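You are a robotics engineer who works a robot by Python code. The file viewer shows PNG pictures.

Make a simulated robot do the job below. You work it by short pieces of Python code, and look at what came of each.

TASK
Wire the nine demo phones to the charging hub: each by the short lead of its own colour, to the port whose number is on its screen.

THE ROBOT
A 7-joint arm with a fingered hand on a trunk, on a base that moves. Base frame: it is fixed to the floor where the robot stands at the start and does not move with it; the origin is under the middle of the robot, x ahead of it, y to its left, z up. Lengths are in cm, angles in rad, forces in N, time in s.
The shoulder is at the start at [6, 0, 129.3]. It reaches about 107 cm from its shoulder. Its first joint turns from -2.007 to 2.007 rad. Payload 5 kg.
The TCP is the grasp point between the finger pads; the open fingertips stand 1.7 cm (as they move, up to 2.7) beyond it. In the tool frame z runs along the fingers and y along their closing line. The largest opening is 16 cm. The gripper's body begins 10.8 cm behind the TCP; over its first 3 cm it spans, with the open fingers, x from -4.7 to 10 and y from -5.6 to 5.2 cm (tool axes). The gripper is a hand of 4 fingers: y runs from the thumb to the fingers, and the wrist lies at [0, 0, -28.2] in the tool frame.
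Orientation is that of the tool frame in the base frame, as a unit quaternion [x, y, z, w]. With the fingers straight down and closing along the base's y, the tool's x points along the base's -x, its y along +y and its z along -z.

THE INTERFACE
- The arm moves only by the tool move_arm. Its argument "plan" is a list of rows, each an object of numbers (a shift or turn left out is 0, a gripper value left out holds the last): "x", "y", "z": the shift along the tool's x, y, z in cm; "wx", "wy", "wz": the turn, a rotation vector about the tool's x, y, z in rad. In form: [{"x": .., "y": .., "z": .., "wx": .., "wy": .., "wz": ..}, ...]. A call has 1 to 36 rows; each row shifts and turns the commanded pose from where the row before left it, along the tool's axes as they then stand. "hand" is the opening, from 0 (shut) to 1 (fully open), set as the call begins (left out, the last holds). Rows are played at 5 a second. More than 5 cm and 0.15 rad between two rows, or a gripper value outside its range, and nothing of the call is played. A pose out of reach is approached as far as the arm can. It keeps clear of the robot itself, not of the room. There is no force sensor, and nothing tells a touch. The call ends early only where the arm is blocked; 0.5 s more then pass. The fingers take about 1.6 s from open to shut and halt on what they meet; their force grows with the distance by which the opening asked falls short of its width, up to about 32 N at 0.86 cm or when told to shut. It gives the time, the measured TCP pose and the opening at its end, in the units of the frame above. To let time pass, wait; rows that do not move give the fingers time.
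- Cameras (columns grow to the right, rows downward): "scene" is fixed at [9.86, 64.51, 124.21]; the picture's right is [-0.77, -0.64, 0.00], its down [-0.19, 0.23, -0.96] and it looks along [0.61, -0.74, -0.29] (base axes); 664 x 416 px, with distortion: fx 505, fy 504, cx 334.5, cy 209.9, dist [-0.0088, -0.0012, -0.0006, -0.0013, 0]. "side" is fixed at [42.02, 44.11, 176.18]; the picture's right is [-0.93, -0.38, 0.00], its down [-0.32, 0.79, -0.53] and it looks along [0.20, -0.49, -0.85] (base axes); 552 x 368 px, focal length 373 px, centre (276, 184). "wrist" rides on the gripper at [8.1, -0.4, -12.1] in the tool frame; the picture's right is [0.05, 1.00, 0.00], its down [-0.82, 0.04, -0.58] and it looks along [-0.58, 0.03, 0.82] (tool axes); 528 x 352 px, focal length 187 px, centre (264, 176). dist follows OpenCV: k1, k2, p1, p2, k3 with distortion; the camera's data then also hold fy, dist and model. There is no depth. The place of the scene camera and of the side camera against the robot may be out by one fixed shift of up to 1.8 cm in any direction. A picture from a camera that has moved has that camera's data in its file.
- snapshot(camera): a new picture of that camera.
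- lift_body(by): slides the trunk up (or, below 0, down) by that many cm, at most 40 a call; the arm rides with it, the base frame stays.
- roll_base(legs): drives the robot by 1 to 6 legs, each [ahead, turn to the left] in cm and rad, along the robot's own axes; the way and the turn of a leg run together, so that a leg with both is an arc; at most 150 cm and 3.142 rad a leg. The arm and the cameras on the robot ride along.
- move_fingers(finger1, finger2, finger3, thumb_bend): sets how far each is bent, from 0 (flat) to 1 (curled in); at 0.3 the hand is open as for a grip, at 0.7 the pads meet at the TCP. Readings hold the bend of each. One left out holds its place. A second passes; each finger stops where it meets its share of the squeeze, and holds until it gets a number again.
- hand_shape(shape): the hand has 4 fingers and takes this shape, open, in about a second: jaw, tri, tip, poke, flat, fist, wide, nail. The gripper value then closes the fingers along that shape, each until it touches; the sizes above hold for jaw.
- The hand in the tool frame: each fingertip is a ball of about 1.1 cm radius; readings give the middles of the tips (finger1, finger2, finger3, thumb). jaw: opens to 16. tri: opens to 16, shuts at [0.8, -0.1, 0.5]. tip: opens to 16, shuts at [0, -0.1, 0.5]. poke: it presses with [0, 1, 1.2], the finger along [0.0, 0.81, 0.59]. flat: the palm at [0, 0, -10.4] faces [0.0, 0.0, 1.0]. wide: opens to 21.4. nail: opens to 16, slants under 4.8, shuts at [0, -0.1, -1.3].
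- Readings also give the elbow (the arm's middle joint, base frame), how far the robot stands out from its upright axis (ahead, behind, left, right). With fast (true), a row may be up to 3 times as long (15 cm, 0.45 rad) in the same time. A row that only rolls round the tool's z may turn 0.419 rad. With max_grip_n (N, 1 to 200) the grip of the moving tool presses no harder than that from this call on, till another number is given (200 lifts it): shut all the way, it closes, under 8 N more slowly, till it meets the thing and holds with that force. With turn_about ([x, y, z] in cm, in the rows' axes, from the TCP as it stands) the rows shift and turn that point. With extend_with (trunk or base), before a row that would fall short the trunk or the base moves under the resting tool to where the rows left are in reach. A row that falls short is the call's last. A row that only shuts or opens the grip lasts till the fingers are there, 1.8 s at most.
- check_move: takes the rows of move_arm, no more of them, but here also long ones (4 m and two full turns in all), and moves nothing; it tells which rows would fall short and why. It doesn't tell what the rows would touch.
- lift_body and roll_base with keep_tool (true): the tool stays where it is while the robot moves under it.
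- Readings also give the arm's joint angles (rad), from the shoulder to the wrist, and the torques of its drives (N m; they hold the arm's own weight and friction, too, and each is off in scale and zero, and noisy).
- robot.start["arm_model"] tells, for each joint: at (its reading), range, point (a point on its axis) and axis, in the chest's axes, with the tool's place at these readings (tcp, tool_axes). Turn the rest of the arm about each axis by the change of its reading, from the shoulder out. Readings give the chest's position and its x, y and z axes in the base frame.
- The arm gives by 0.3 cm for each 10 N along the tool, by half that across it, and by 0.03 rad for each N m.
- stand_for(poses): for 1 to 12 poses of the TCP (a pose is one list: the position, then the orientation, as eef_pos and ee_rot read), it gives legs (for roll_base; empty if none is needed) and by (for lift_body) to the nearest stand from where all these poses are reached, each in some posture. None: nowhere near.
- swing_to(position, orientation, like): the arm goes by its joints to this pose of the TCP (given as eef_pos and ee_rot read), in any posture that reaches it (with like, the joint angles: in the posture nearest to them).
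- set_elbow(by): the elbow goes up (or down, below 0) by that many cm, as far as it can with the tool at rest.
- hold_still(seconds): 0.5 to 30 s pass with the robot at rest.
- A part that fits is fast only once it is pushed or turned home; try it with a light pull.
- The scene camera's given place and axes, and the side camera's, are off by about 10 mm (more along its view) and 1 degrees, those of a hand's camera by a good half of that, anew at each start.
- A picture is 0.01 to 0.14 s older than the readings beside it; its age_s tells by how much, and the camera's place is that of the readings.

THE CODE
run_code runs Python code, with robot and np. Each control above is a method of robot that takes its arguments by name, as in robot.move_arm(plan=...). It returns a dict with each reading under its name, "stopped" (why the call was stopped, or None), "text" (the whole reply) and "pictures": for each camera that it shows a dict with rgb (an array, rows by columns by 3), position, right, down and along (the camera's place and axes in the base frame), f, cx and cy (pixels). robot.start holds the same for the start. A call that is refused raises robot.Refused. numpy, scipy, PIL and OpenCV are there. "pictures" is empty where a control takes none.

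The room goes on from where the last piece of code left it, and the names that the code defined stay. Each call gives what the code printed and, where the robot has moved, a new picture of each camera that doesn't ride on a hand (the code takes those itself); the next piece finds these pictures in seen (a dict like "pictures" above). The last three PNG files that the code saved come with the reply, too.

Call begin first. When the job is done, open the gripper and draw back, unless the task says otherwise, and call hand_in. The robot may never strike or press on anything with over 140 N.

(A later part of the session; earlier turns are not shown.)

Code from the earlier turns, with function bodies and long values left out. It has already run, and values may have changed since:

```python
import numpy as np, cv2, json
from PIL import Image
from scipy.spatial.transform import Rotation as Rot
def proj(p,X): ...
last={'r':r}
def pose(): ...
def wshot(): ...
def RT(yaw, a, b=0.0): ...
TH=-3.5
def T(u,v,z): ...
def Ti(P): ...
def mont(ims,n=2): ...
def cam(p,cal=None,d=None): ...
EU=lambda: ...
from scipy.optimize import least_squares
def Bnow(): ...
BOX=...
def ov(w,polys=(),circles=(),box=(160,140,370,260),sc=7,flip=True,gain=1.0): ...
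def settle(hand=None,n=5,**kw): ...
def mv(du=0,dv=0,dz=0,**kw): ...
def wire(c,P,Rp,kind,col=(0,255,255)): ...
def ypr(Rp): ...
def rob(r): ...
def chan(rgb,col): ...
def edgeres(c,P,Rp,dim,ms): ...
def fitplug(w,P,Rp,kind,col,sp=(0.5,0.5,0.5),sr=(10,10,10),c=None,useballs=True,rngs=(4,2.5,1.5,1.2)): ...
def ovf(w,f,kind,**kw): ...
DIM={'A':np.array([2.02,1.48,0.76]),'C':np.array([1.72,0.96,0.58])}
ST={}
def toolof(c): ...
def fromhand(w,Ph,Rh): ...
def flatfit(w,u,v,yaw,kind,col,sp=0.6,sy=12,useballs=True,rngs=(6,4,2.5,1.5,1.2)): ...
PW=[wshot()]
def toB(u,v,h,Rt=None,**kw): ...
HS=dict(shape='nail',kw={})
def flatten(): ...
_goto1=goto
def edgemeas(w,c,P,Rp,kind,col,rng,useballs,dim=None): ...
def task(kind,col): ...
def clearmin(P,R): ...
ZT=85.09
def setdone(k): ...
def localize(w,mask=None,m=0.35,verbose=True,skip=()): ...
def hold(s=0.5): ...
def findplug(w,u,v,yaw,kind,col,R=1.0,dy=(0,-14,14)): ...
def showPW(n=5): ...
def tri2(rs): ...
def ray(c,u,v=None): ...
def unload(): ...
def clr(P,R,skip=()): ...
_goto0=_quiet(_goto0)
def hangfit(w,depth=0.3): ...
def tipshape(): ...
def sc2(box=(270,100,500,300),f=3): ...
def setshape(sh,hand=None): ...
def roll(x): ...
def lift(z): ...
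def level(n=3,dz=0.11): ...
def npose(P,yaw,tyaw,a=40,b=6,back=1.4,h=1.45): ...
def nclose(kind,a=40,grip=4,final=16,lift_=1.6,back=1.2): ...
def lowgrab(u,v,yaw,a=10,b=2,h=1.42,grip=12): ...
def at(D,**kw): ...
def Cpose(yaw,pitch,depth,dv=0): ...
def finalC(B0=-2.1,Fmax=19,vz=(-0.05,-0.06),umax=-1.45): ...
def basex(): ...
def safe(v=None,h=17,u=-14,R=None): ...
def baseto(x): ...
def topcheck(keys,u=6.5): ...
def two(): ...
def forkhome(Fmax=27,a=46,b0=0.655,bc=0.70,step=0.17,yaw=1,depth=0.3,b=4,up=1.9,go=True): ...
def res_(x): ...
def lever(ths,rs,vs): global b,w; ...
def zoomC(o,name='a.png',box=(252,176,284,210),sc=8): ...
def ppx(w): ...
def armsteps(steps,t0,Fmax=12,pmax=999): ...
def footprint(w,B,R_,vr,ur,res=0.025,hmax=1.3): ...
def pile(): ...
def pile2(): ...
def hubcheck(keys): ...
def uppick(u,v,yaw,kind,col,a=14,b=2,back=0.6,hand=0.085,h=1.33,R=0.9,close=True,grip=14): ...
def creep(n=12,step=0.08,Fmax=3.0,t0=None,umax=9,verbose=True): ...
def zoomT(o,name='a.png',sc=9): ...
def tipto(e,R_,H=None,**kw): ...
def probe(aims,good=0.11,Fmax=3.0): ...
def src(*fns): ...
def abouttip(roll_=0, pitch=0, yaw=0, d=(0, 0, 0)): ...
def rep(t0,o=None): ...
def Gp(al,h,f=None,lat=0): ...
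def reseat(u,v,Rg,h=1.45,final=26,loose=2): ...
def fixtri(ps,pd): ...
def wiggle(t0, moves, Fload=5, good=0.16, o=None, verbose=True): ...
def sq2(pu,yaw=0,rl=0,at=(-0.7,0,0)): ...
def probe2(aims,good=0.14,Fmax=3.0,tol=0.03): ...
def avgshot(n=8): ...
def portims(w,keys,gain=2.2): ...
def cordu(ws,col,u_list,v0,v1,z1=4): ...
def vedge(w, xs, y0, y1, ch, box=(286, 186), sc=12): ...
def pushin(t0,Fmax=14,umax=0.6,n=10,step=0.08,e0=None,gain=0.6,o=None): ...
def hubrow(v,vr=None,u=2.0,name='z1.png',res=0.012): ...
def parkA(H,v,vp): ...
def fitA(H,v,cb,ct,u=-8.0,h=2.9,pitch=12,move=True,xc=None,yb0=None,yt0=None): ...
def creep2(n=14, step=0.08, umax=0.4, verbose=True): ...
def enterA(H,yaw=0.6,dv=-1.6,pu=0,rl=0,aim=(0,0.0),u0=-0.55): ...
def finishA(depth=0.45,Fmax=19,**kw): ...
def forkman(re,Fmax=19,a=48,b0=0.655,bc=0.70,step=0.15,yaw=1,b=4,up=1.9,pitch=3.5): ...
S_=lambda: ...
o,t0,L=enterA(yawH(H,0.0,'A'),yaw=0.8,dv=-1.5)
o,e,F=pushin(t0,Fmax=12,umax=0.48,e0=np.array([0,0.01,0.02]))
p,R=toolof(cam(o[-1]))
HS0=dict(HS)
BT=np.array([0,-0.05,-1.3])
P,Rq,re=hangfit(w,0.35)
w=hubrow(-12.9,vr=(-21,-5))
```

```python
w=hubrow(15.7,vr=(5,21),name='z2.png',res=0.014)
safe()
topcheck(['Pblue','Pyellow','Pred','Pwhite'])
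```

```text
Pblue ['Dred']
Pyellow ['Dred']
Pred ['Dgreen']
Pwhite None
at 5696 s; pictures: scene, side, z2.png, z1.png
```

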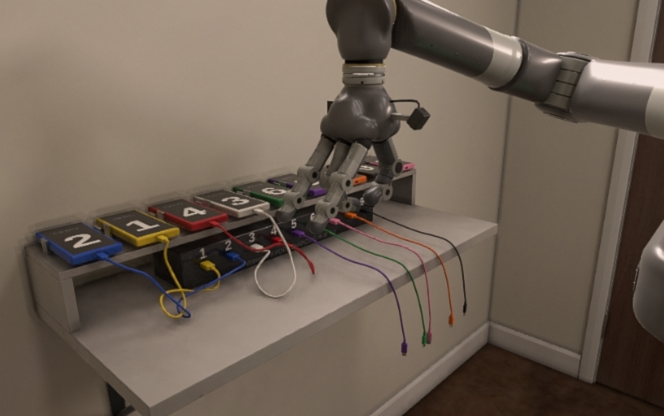

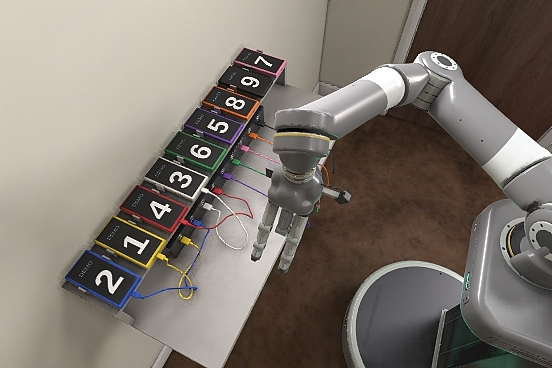

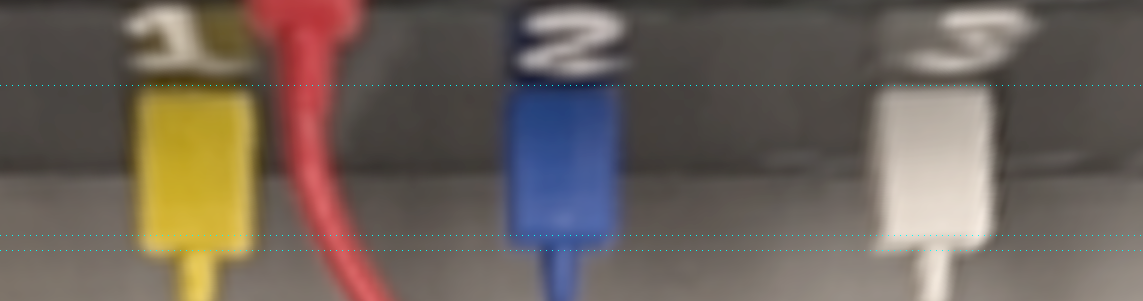

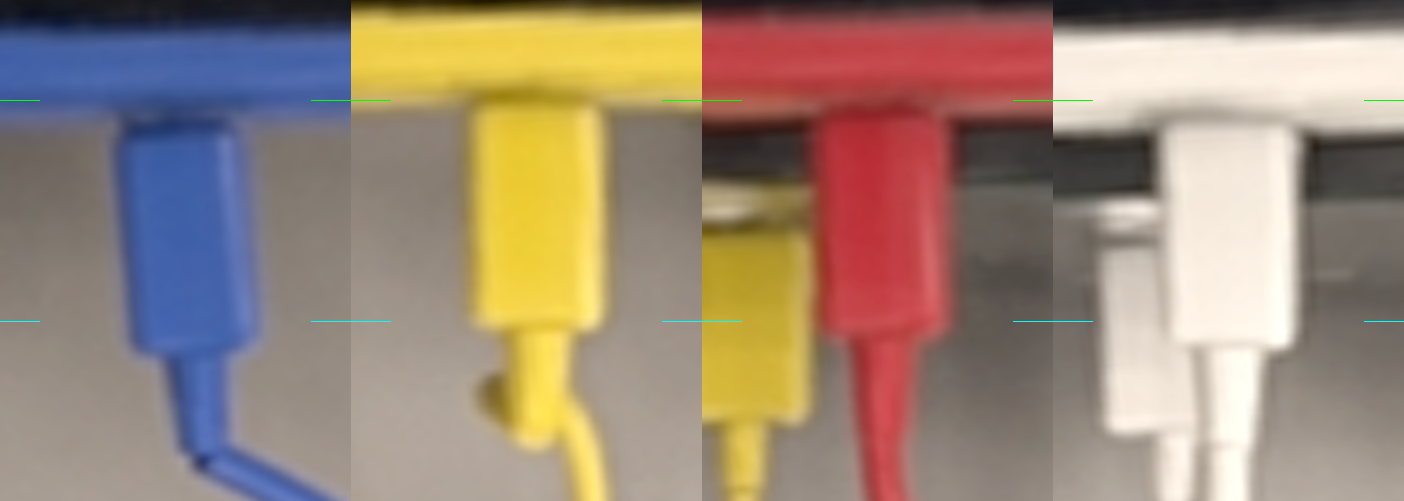

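```python
print(T(-21.2,0,ZT),T(1.3,0,ZT),basex())
am=robot.start['arm_model'];print(am)
r=last['r'];print({k:v for k,v in r.items() if k not in('text','pictures')})
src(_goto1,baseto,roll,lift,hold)
Image.fromarray(sc2((380,240,490,370),7)).save('z1.png')
```

```text
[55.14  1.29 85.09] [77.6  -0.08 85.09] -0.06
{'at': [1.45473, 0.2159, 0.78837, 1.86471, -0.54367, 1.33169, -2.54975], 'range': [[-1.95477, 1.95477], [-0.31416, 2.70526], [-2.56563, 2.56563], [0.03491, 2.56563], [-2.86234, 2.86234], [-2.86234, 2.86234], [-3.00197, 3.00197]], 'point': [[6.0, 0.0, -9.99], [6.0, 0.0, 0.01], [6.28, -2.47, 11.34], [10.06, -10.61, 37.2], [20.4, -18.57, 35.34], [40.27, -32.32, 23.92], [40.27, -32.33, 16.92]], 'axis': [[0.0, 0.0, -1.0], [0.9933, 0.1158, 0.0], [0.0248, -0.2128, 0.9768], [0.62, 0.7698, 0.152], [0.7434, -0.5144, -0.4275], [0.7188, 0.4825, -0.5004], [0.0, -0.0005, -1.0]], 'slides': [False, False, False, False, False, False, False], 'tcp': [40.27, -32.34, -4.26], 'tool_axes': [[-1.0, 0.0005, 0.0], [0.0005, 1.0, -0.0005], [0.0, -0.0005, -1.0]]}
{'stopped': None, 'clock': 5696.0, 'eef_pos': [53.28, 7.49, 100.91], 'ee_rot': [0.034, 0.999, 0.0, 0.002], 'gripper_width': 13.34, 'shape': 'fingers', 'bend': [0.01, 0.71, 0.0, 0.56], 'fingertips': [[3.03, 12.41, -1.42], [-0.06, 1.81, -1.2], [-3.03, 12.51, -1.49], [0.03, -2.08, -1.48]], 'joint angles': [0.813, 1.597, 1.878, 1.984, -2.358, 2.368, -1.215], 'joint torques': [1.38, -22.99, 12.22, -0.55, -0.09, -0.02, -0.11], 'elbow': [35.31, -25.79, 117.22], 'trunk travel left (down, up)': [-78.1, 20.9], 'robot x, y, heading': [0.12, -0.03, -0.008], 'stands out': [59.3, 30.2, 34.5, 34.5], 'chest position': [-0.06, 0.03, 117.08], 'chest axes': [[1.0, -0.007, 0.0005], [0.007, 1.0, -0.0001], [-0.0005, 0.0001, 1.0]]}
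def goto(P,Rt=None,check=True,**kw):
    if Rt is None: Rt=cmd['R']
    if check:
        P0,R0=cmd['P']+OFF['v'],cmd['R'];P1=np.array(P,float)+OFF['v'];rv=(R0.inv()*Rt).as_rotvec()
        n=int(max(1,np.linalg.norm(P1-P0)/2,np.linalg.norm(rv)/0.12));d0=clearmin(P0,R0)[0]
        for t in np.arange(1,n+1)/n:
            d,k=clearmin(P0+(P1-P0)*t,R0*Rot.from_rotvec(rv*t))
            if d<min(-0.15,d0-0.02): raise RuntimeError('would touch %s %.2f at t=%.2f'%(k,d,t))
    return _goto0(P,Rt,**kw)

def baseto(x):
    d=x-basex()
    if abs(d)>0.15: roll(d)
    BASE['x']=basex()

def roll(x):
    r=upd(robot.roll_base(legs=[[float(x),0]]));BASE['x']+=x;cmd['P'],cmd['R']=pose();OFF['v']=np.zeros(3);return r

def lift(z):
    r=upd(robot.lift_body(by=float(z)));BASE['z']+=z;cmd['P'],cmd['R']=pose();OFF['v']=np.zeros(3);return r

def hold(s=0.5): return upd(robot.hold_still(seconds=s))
at 5696 s; pictures: z1.png
```

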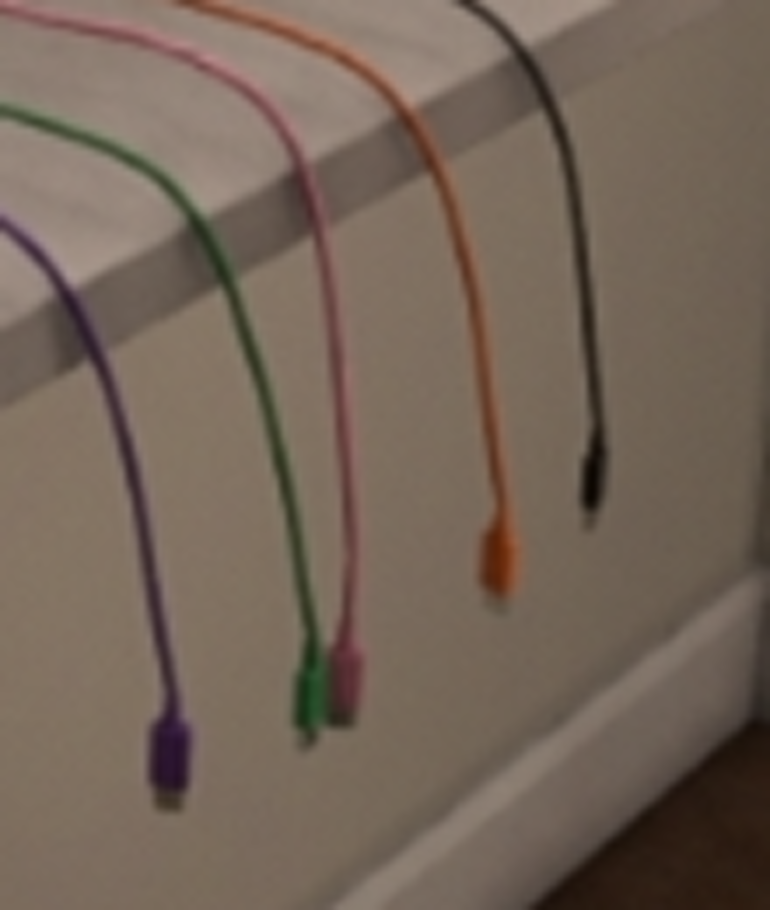

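```python
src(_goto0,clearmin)
print(BOX)
def chk(poses):
    p,R=pose();rows=[]
    for P,Rn in poses:
        d=R.inv().apply(np.array(P)-p);w_=(R.inv()*Rn).as_rotvec();rows.append(dict(x=d[0],y=d[1],z=d[2],wx=w_[0],wy=w_[1],wz=w_[2]));p,R=np.array(P),Rn
    rows=[{k:float(v) for k,v in r.items()} for r in rows]
    r=robot.check_move(plan=rows);print(r['text'][:500]);return r
safe(v=-12,h=20,u=-18,R=RT(TH,10))
roll(-18)
def PB(u,v,h,yaw,a,b=0): R_=RT(TH+yaw,a,b);return T(u,v,ZT+h)-R_.apply(BT),R_
r=chk([PB(-36,-14,12,-60,10),PB(-36,-14,10,-120,10),PB(-36,-14,8,-180,10),PB(-36,-14,2,-180,-20),PB(-34,-14,-6,-180,-50),PB(-32,-14,-12,-180,-76),PB(-21,-14,-14,-180,-76)])
print(last['r']['joint angles'])
```

```text
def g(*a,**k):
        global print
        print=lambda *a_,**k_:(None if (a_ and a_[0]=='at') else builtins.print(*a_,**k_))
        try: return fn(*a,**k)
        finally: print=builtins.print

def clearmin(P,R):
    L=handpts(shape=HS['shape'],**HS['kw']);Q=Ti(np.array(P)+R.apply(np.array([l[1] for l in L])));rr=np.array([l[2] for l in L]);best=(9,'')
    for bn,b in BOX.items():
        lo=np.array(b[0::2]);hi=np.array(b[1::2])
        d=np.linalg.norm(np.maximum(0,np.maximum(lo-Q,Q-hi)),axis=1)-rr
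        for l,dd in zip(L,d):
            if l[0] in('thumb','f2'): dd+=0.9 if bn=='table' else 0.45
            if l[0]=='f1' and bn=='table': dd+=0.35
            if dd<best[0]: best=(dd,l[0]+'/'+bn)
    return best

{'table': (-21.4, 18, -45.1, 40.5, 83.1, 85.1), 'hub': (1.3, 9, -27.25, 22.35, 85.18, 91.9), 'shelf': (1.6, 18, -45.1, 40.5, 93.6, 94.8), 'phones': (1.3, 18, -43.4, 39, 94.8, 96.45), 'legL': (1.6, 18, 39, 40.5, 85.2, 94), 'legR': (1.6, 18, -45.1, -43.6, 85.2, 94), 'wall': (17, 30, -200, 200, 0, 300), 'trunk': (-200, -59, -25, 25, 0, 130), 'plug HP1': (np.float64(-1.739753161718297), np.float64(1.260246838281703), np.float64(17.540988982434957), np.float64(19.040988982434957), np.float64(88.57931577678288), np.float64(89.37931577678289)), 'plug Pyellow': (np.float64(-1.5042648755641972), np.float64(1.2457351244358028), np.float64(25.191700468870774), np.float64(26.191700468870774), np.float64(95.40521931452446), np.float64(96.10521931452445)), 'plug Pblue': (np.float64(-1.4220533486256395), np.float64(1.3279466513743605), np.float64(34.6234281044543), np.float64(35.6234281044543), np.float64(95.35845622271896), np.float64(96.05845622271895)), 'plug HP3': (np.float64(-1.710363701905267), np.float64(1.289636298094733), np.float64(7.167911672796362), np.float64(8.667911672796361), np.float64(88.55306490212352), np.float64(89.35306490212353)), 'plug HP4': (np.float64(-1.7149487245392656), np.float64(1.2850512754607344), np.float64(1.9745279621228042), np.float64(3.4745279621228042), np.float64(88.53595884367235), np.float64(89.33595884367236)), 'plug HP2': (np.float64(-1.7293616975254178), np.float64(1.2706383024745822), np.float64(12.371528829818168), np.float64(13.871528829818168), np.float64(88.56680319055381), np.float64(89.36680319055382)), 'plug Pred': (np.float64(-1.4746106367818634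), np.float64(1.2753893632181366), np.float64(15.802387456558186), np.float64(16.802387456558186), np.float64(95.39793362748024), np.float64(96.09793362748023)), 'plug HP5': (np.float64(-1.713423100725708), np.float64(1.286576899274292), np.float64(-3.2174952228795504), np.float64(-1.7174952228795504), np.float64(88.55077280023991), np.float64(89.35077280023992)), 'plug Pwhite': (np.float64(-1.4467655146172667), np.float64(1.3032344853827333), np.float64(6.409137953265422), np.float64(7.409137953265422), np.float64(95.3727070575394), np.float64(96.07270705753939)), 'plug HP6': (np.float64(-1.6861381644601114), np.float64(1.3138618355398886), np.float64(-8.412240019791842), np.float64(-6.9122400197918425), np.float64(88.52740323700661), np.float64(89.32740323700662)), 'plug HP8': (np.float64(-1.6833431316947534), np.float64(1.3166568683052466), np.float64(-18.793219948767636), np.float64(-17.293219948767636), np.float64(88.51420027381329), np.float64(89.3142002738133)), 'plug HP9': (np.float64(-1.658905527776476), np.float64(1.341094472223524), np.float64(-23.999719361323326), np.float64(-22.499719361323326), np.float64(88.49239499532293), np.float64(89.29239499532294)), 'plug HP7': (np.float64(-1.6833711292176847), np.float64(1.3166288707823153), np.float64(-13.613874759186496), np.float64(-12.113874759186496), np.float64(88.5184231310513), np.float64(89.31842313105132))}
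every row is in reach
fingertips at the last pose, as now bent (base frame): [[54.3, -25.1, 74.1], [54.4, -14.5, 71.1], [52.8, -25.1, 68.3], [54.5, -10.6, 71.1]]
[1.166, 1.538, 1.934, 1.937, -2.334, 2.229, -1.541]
at 5701 s; pictures: scene, side
```

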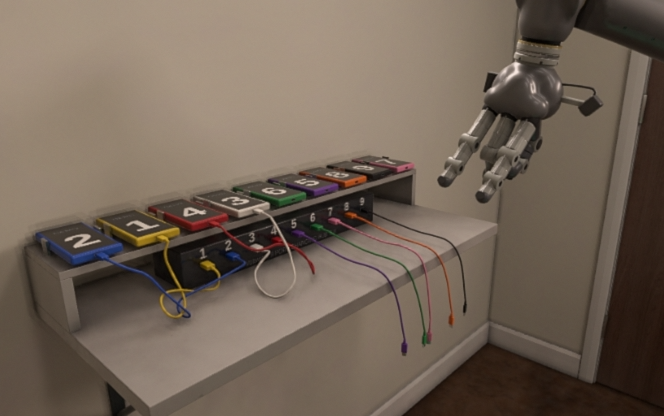

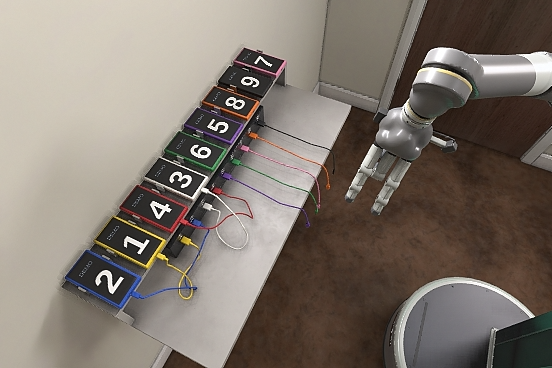

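```python
def trunkbox(): BOX['trunk']=(-200,-59+basex(),-25,25,0,130)
trunkbox()
def st_(): r=last['r'];print('  ',Ti(Bnow()).round(1),r['joint angles'],r['elbow'],r['chest position'][2])
for q in [(-36,-14,14,-60,10),(-36,-14,10,-120,10),(-36,-14,8,-180,10),(-36,-14,2,-180,-20),(-35,-14,-6,-180,-50),(-33,-14,-12,-180,-76)]:
    toB(*q[:3],RT(TH+q[3],q[4]),step=2.5,rstep=0.13);st_()
hold();w=wshot();Image.fromarray(cv2.resize(w['rgb'],None,fx=2,fy=2,interpolation=cv2.INTER_CUBIC)).save('a.png')
```

```text
[-36.2 -13.9  99.2] [1.119, 1.496, 1.761, 1.929, -2.396, 2.232, -0.468] [7.74, -32.93, 118.95] 115.6
   [-36.  -13.9  95.1] [1.04, 1.511, 1.663, 1.787, -2.37, 2.288, 0.487] [10.58, -31.71, 118.06] 115.62
   [-36.  -14.   93.1] [1.054, 1.611, 1.696, 1.695, -2.332, 2.313, 1.433] [10.16, -31.7, 114.66] 115.54
   [-36.1 -14.1  86.9] [1.347, 1.785, 1.597, 2.157, -2.557, 1.78, 1.859] [-0.25, -36.3, 107.3] 115.48
   [-34.7 -14.   79.1] [-0.101, 0.986, -0.387, 2.306, 0.045, -1.232, 2.272] [22.24, 1.61, 133.59] 115.53
   [-33.1 -14.   73.2] [0.192, 1.414, -0.108, 2.053, 0.513, -2.047, 2.314] [25.92, -7.73, 117.93] 115.73
at 5717 s; pictures: scene, side, a.png
```

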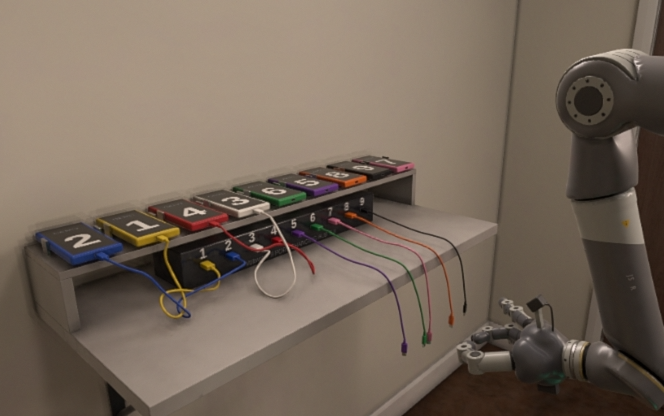

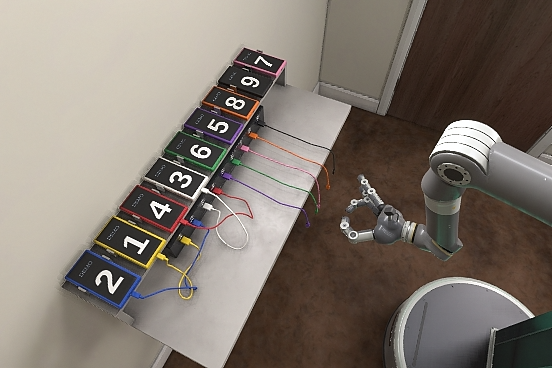

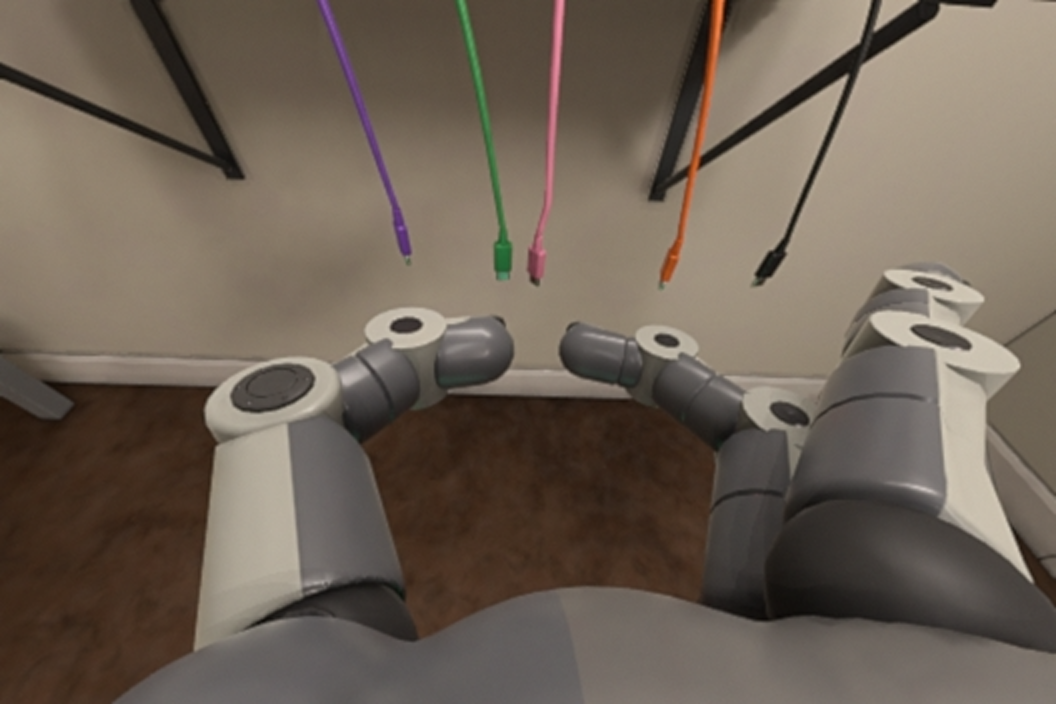

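```python
ws=[w]
for q in [(-31,-8,-11),(-31,-19,-11)]:
    toB(*q,step=2);hold();ws.append(wshot())
Image.fromarray(np.vstack([cv2.resize(x['rgb'][40:200,130:450],None,fx=3,fy=3,interpolation=cv2.INTER_CUBIC) for x in ws])).save('a.png')
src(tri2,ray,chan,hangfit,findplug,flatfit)
```

```text
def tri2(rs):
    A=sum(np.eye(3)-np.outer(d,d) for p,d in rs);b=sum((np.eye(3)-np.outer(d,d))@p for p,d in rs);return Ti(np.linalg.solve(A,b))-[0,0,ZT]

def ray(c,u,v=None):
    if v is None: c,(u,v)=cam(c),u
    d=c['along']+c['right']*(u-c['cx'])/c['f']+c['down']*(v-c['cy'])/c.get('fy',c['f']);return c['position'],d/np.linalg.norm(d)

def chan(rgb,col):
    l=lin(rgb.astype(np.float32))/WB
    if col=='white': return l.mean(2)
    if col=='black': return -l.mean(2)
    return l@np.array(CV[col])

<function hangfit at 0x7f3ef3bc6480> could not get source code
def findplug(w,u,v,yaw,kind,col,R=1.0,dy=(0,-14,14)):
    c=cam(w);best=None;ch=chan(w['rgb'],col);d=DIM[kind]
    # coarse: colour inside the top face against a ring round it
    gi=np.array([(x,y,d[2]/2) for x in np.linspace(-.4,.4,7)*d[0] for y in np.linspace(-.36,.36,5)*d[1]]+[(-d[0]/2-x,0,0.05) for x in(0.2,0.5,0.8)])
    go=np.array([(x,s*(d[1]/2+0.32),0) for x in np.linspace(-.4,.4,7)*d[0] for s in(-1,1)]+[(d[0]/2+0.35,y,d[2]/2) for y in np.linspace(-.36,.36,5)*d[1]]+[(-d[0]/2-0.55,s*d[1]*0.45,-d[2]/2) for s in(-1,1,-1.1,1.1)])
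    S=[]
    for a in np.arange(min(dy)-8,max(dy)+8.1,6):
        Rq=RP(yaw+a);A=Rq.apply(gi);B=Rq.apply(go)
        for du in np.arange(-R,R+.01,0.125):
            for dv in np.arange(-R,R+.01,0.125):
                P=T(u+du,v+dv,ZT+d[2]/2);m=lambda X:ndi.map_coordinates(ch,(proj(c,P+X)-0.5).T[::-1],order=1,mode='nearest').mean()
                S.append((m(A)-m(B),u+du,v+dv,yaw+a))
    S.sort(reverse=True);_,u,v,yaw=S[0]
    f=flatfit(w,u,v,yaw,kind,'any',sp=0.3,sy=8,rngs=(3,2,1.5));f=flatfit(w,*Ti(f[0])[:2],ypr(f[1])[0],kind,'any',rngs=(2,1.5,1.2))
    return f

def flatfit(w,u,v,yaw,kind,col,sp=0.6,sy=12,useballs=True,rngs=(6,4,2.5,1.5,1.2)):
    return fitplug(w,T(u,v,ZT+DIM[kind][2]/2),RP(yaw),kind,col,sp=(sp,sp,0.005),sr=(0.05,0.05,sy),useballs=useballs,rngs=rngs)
at 5721 s; pictures: scene, side, a.png
```

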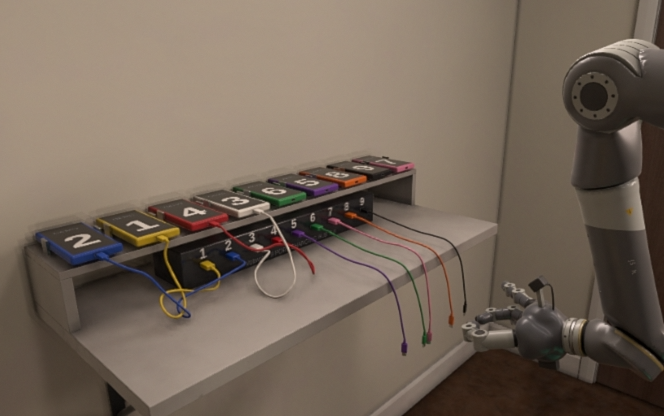

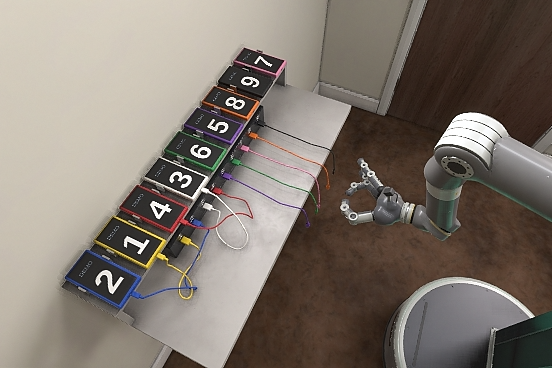

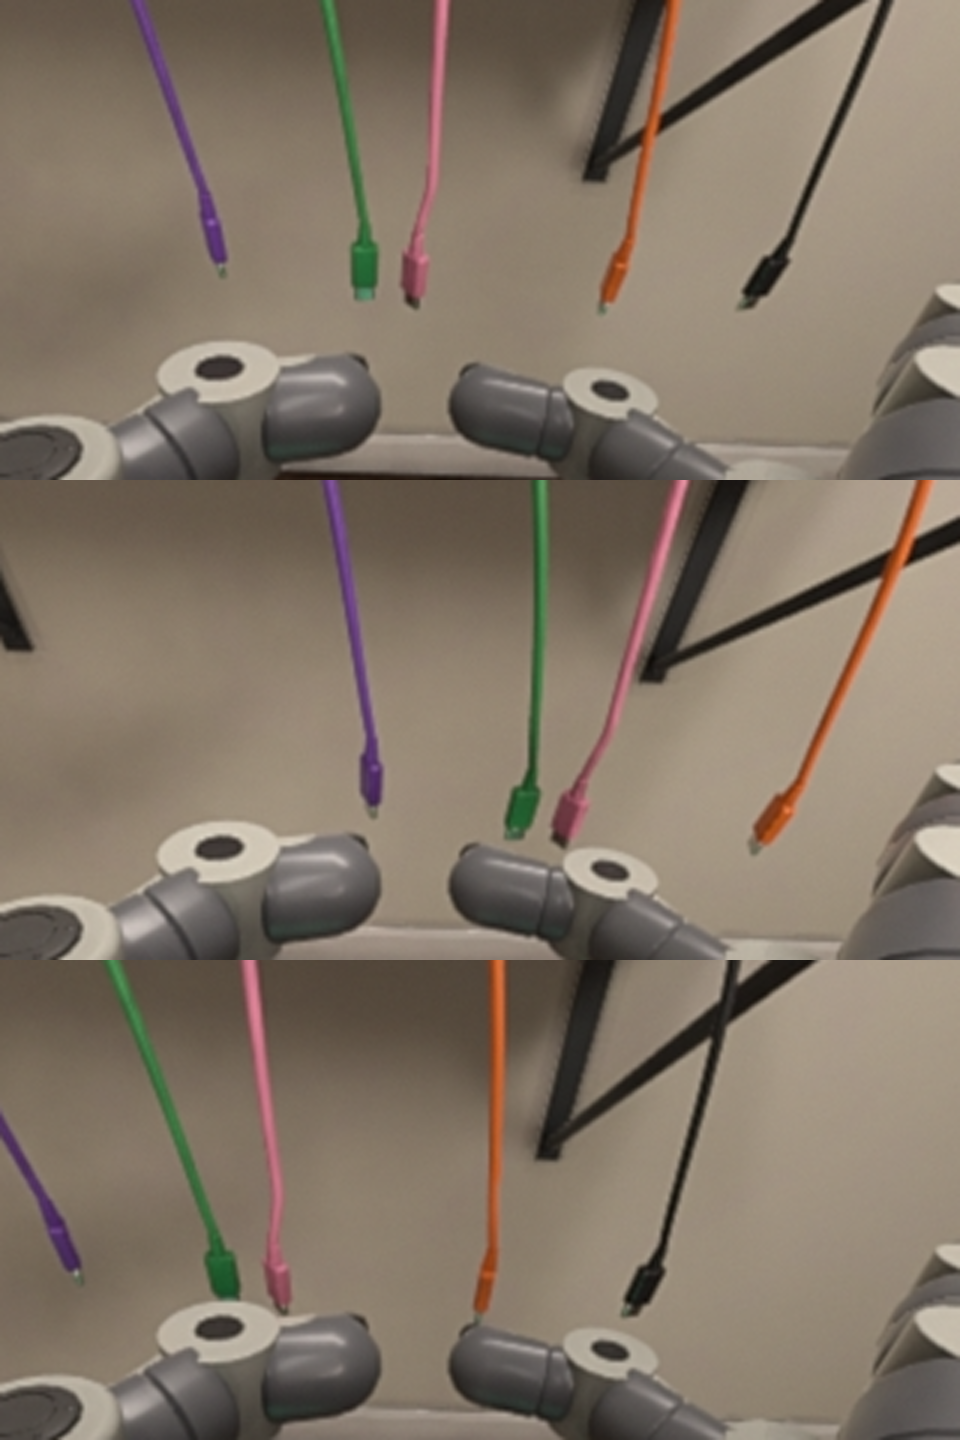

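```python
px={'purple':[(214,240),(371,783),(64,1250)],'green':[(364,264),(523,806),(222,1273)],'pink':[(415,271),(571,813),(278,1283)],'orange':[(614,281),(775,818),(486,1291)],'black':[(767,274),None,(645,1284)]}
HP_={}
for c_,L in px.items():
    HP_[c_]=tri2([ray(cam(ws[k]),p[0]/3+130,(p[1]-480*k)/3+40) for k,p in enumerate(L) if p]);print(c_,HP_[c_].round(2))
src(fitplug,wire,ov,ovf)
```

```text
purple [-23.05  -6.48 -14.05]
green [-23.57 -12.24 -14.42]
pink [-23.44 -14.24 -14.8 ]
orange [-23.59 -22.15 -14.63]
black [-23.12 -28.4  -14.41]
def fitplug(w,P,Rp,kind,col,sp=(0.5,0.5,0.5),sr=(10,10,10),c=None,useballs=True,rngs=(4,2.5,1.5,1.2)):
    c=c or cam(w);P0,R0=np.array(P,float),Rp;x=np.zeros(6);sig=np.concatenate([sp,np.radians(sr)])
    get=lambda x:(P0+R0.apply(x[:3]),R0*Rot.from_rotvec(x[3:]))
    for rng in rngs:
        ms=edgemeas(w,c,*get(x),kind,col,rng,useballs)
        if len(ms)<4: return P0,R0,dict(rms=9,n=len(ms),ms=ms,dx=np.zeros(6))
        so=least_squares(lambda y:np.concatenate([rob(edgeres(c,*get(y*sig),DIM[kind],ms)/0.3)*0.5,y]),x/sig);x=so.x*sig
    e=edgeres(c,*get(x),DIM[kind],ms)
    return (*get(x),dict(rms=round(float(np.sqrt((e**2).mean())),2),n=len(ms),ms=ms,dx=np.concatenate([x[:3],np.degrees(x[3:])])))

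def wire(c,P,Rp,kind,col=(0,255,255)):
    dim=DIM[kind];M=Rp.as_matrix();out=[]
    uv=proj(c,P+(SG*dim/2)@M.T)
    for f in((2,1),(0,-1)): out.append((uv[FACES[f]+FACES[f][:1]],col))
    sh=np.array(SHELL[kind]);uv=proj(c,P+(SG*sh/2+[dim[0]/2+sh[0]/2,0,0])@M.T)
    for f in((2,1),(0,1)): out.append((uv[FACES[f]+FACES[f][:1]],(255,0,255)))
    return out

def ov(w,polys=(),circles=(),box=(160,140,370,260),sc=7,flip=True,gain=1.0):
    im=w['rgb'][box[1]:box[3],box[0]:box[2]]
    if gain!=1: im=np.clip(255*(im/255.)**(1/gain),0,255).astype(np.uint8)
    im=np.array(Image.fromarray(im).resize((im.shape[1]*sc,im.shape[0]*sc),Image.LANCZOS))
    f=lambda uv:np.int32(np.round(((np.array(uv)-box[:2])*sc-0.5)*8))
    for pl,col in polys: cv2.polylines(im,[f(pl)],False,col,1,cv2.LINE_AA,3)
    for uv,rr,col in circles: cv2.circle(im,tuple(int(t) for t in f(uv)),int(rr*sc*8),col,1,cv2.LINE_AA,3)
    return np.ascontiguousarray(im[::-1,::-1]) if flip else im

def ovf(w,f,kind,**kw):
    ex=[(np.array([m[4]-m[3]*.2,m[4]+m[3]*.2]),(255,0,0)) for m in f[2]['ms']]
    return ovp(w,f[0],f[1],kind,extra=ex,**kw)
at 5721 s; pictures: none, as the robot has not moved
```

```python
def mfit(ws,P,Rp,kind,col,sp=0.5,sr=(15,8,8),so=0.06,rngs=(3,2,1.5,1.2)):
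    n=len(ws);sig=np.concatenate([[sp]*3,np.radians(sr),[so]*(3*n)]);x=np.zeros(len(sig));cs=[cam(w) for w in ws]
    get=lambda x,k=None:(P+x[:3]+(0 if k is None else x[6+3*k:9+3*k]),Rp*Rot.from_rotvec(x[3:6]))
    for rng in rngs:
        M=[edgemeas(w,c,*get(x,k),kind,col,rng,True) for k,(w,c) in enumerate(zip(ws,cs))]
        f=lambda y:np.concatenate([rob(edgeres(c,*get(y*sig,k),DIM[kind],m)/0.3)*0.5 for k,(c,m) in enumerate(zip(cs,M)) if len(m)>3]+[y])
        x=least_squares(f,x/sig).x*sig
    print('  mfit',(Ti(get(x)[0])-[0,0,ZT]).round(2),'drot',np.degrees(x[3:6]).round(1),'n',[len(m) for m in M],'off',np.abs(x[6:]).max().round(2))
    ims=[]
    for k,(w,c) in enumerate(zip(ws,cs)):
        p=np.int32(proj(c,get(x,k)[0]));b=(p[0]-18,p[1]-22,p[0]+18,p[1]+22);ims.append(np.vstack([ov(w,box=b,sc=8,gain=1.3,flip=False),ov(w,wire(c,*get(x,k),kind),box=b,sc=8,gain=1.3,flip=False)]))
    Image.fromarray(np.hstack(ims)).save('z1.png');return get(x)
Rdown=RT(TH-180,-76)*RT(0,14).inv()
task('C','green');g=HP_['green'];ws=[]
for dv,du,dz in[(4,-4.5,0),(-4,-4.5,0),(0,-4.5,-5),(0,-3.2,0)]:
    toB(g[0]+du,g[1]+dv,g[2]+dz,step=1.5,pad=1);hold();ws.append(avgshot(3))
fg=mfit(ws,T(g[0],g[1],ZT+g[2]),Rdown,'C','green')
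```

```text
mfit [-23.67 -12.31 -14.36] drot [ 1.7 -0.4  1.1] n [41, 39, 58, 38] off 0.1
at 5729 s; pictures: scene, side, z1.png
```

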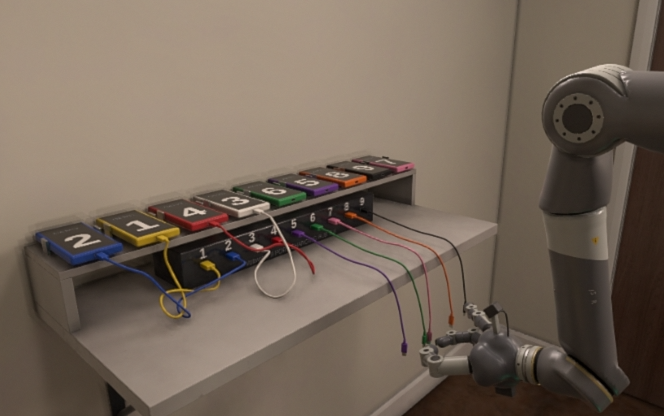

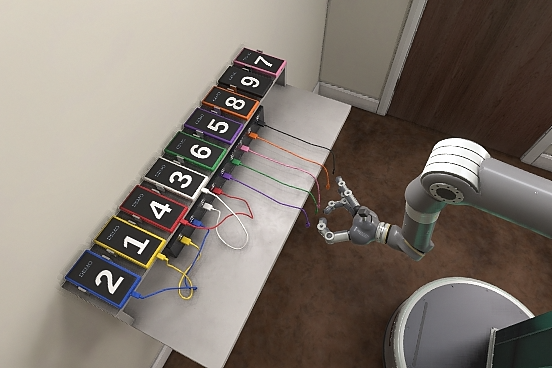

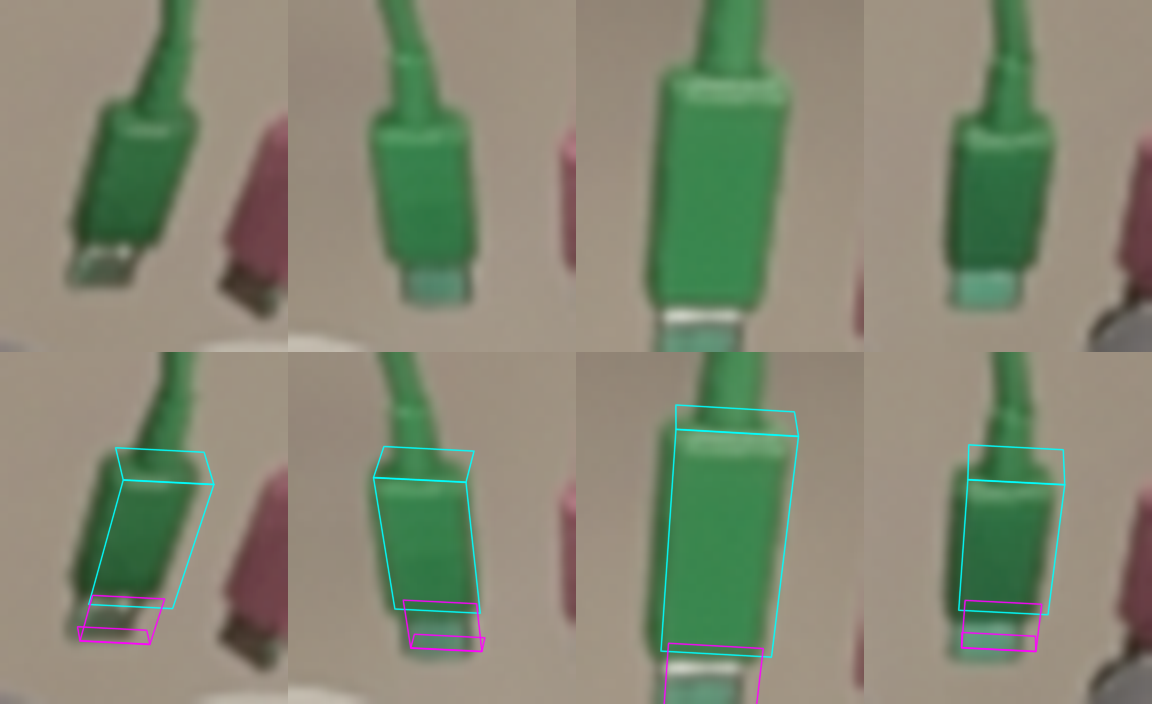

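```python
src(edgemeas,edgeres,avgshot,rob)
fg=mfit(ws,T(g[0],g[1]+0.1,ZT+g[2]-0.1),Rdown,'C','any',so=0.12,rngs=(3,3,2,1.5,1.2))
```

```text
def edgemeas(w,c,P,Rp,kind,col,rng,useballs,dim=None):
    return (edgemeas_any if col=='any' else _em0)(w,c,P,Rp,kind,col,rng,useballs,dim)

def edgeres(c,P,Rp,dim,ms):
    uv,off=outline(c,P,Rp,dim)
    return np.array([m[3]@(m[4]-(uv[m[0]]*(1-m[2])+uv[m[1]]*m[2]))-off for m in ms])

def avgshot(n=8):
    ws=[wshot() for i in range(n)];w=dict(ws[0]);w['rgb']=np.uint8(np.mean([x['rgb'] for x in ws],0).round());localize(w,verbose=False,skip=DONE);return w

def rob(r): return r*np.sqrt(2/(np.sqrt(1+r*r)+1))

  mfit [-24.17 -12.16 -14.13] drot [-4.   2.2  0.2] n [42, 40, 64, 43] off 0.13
at 5729 s; pictures: z1.png
```

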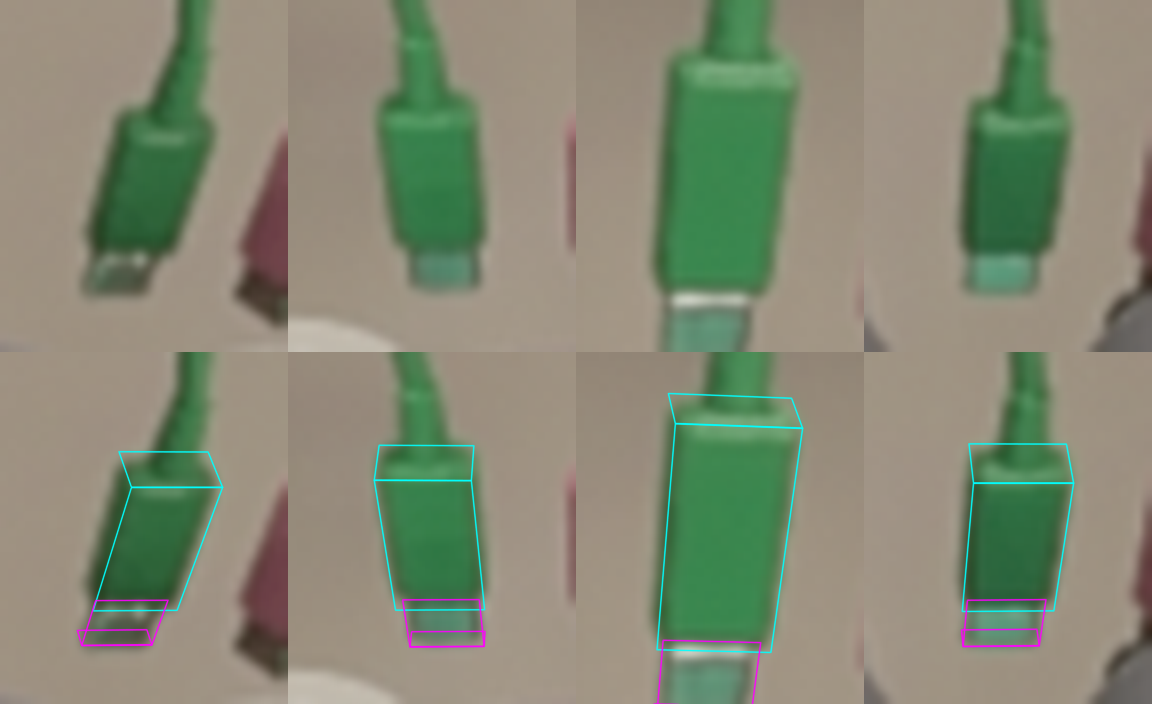

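```python
r=settle(0.062);flatten();print(last['r']['fingertips'])
Pg=np.array([-23.95,-12.2,-14.25]);o=[]
t=np.array(last['r']['fingertips']);ym=(t[1][1]-0.65+t[3][1]+0.85)/2;print(ym)
vv=Pg[1]+(ym-BT[1])   # tool +y is -v here
for du in(-2.8,-2.2):
    toB(Pg[0]+du,vv,Pg[2]+0.6,step=0.6,pad=1);hold();o.append(wshot())
Image.fromarray(mont([ov(x,wire(cam(x),*fg,'C'),box=(234,130,294,200),sc=8,gain=1.3,flip=False) for x in o],2)).save('a.png')
```

```text
idle [3.02, 12.69, -1.6] [-2.99, 12.61, -1.73]
[[3.02, 12.69, -1.6], [-0.01, 1.53, -1.17], [-2.99, 12.61, -1.73], [-0.03, -1.85, -1.47]]
-0.06000000000000005
at 5735 s; pictures: scene, side, a.png
```

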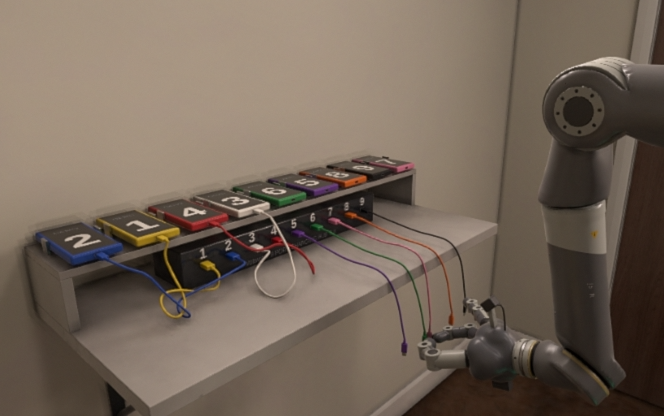

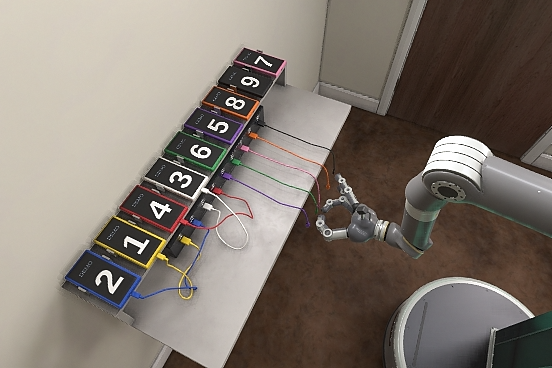

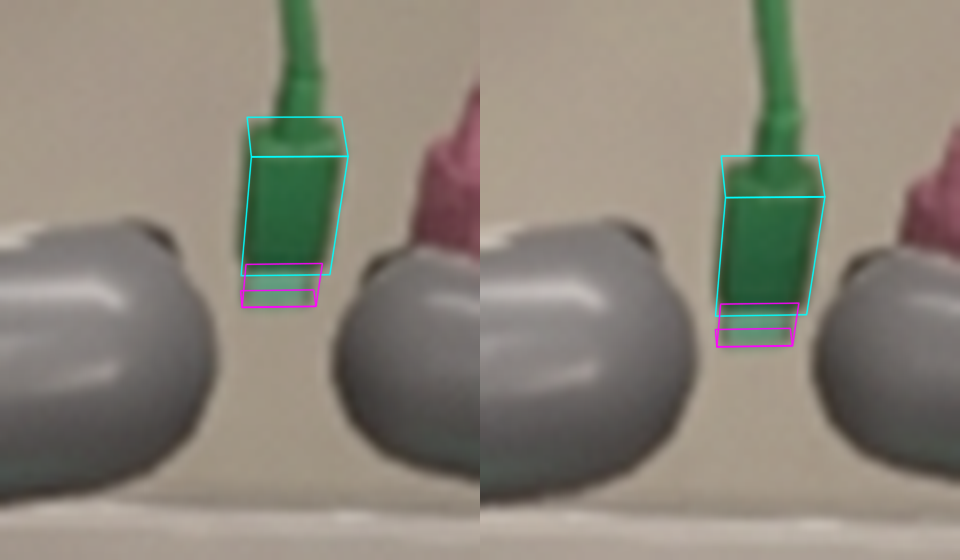

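```python
r=settle(0.034);print(r['fingertips']);o=[];vv-=0.12
for du in(-1.8,-1.3,-0.9,-0.5,-0.1):
    toB(Pg[0]+du,vv,Pg[2]+0.6,step=0.4,pad=1);hold();o.append(wshot())
Image.fromarray(mont([ov(x,wire(cam(x),*fg,'C'),box=(248,138,290,196),sc=7,gain=1.3,flip=False) for x in o],5)).save('a.png')
```

```text
[[2.97, 12.47, -1.44], [-0.02, 1.3, -1.03], [-3.04, 12.54, -1.44], [-0.06, -1.52, -1.4]]
at 5742 s; pictures: scene, side, a.png
```

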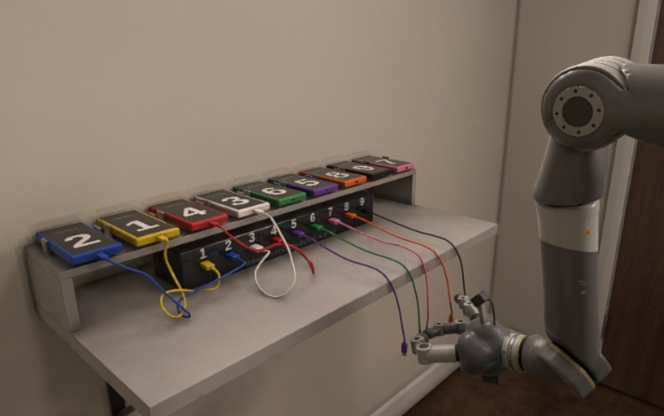

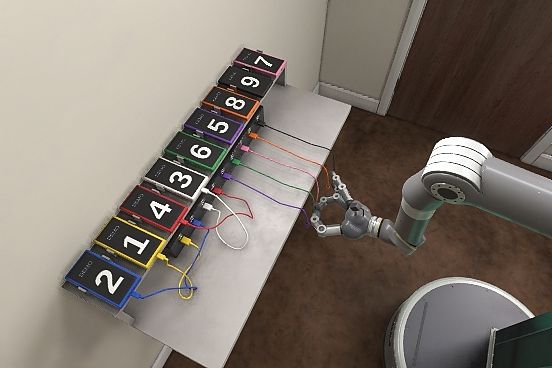

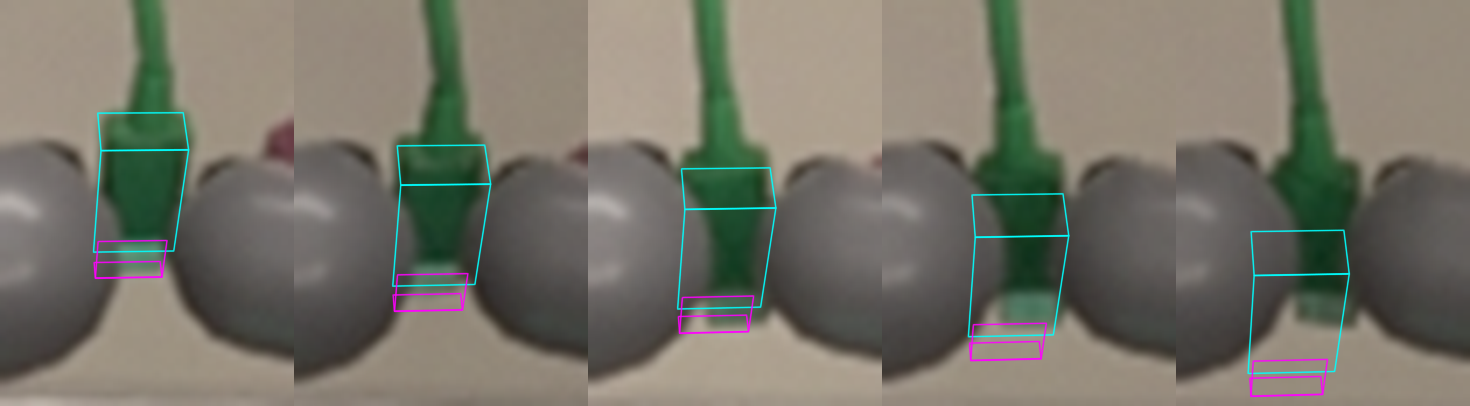

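```python
o=[o[-1]];toB(Pg[0]-0.5,vv,Pg[2]+0.6,step=0.4,pad=1)
r=settle(0.0,max_grip_n=5,n=8);o.append(wshot());print(r['fingertips'])
r=settle(0.0,max_grip_n=10);o.append(wshot())
r=settle(0.0,max_grip_n=20);flatten();o.append(wshot());print(last['r']['fingertips'])
t=np.array(last['r']['fingertips']);Rh=RT(0,14).inv();Ph=BT+Rh.apply([0.6,0,-(1.33-0.29)]);Ph[1]=(t[1][1]-0.65+t[3][1]+0.85)/2;H=(Ph,Rh)
Image.fromarray(mont([ov(x,box=(248,138,290,196),sc=7,gain=1.5,flip=False) for x in o]+[ov(o[-1],wire(cam(o[-1]),*fromhand(o[-1],*H),'C'),box=(248,138,290,196),sc=7,gain=1.5,flip=False)],5)).save('a.png')
```

```text
[[2.99, 10.04, 0.2], [-0.07, 0.76, -1.25], [-3.05, 10.03, 0.21], [-0.02, -1.17, -1.49]]
  idle [2.98, 12.15, -1.1] [-3.05, 12.34, -1.3]
[[2.98, 12.15, -1.1], [-0.02, 0.71, -1.23], [-3.05, 12.34, -1.3], [0.02, -1.03, -1.48]]
at 5754 s; pictures: scene, side, a.png
```

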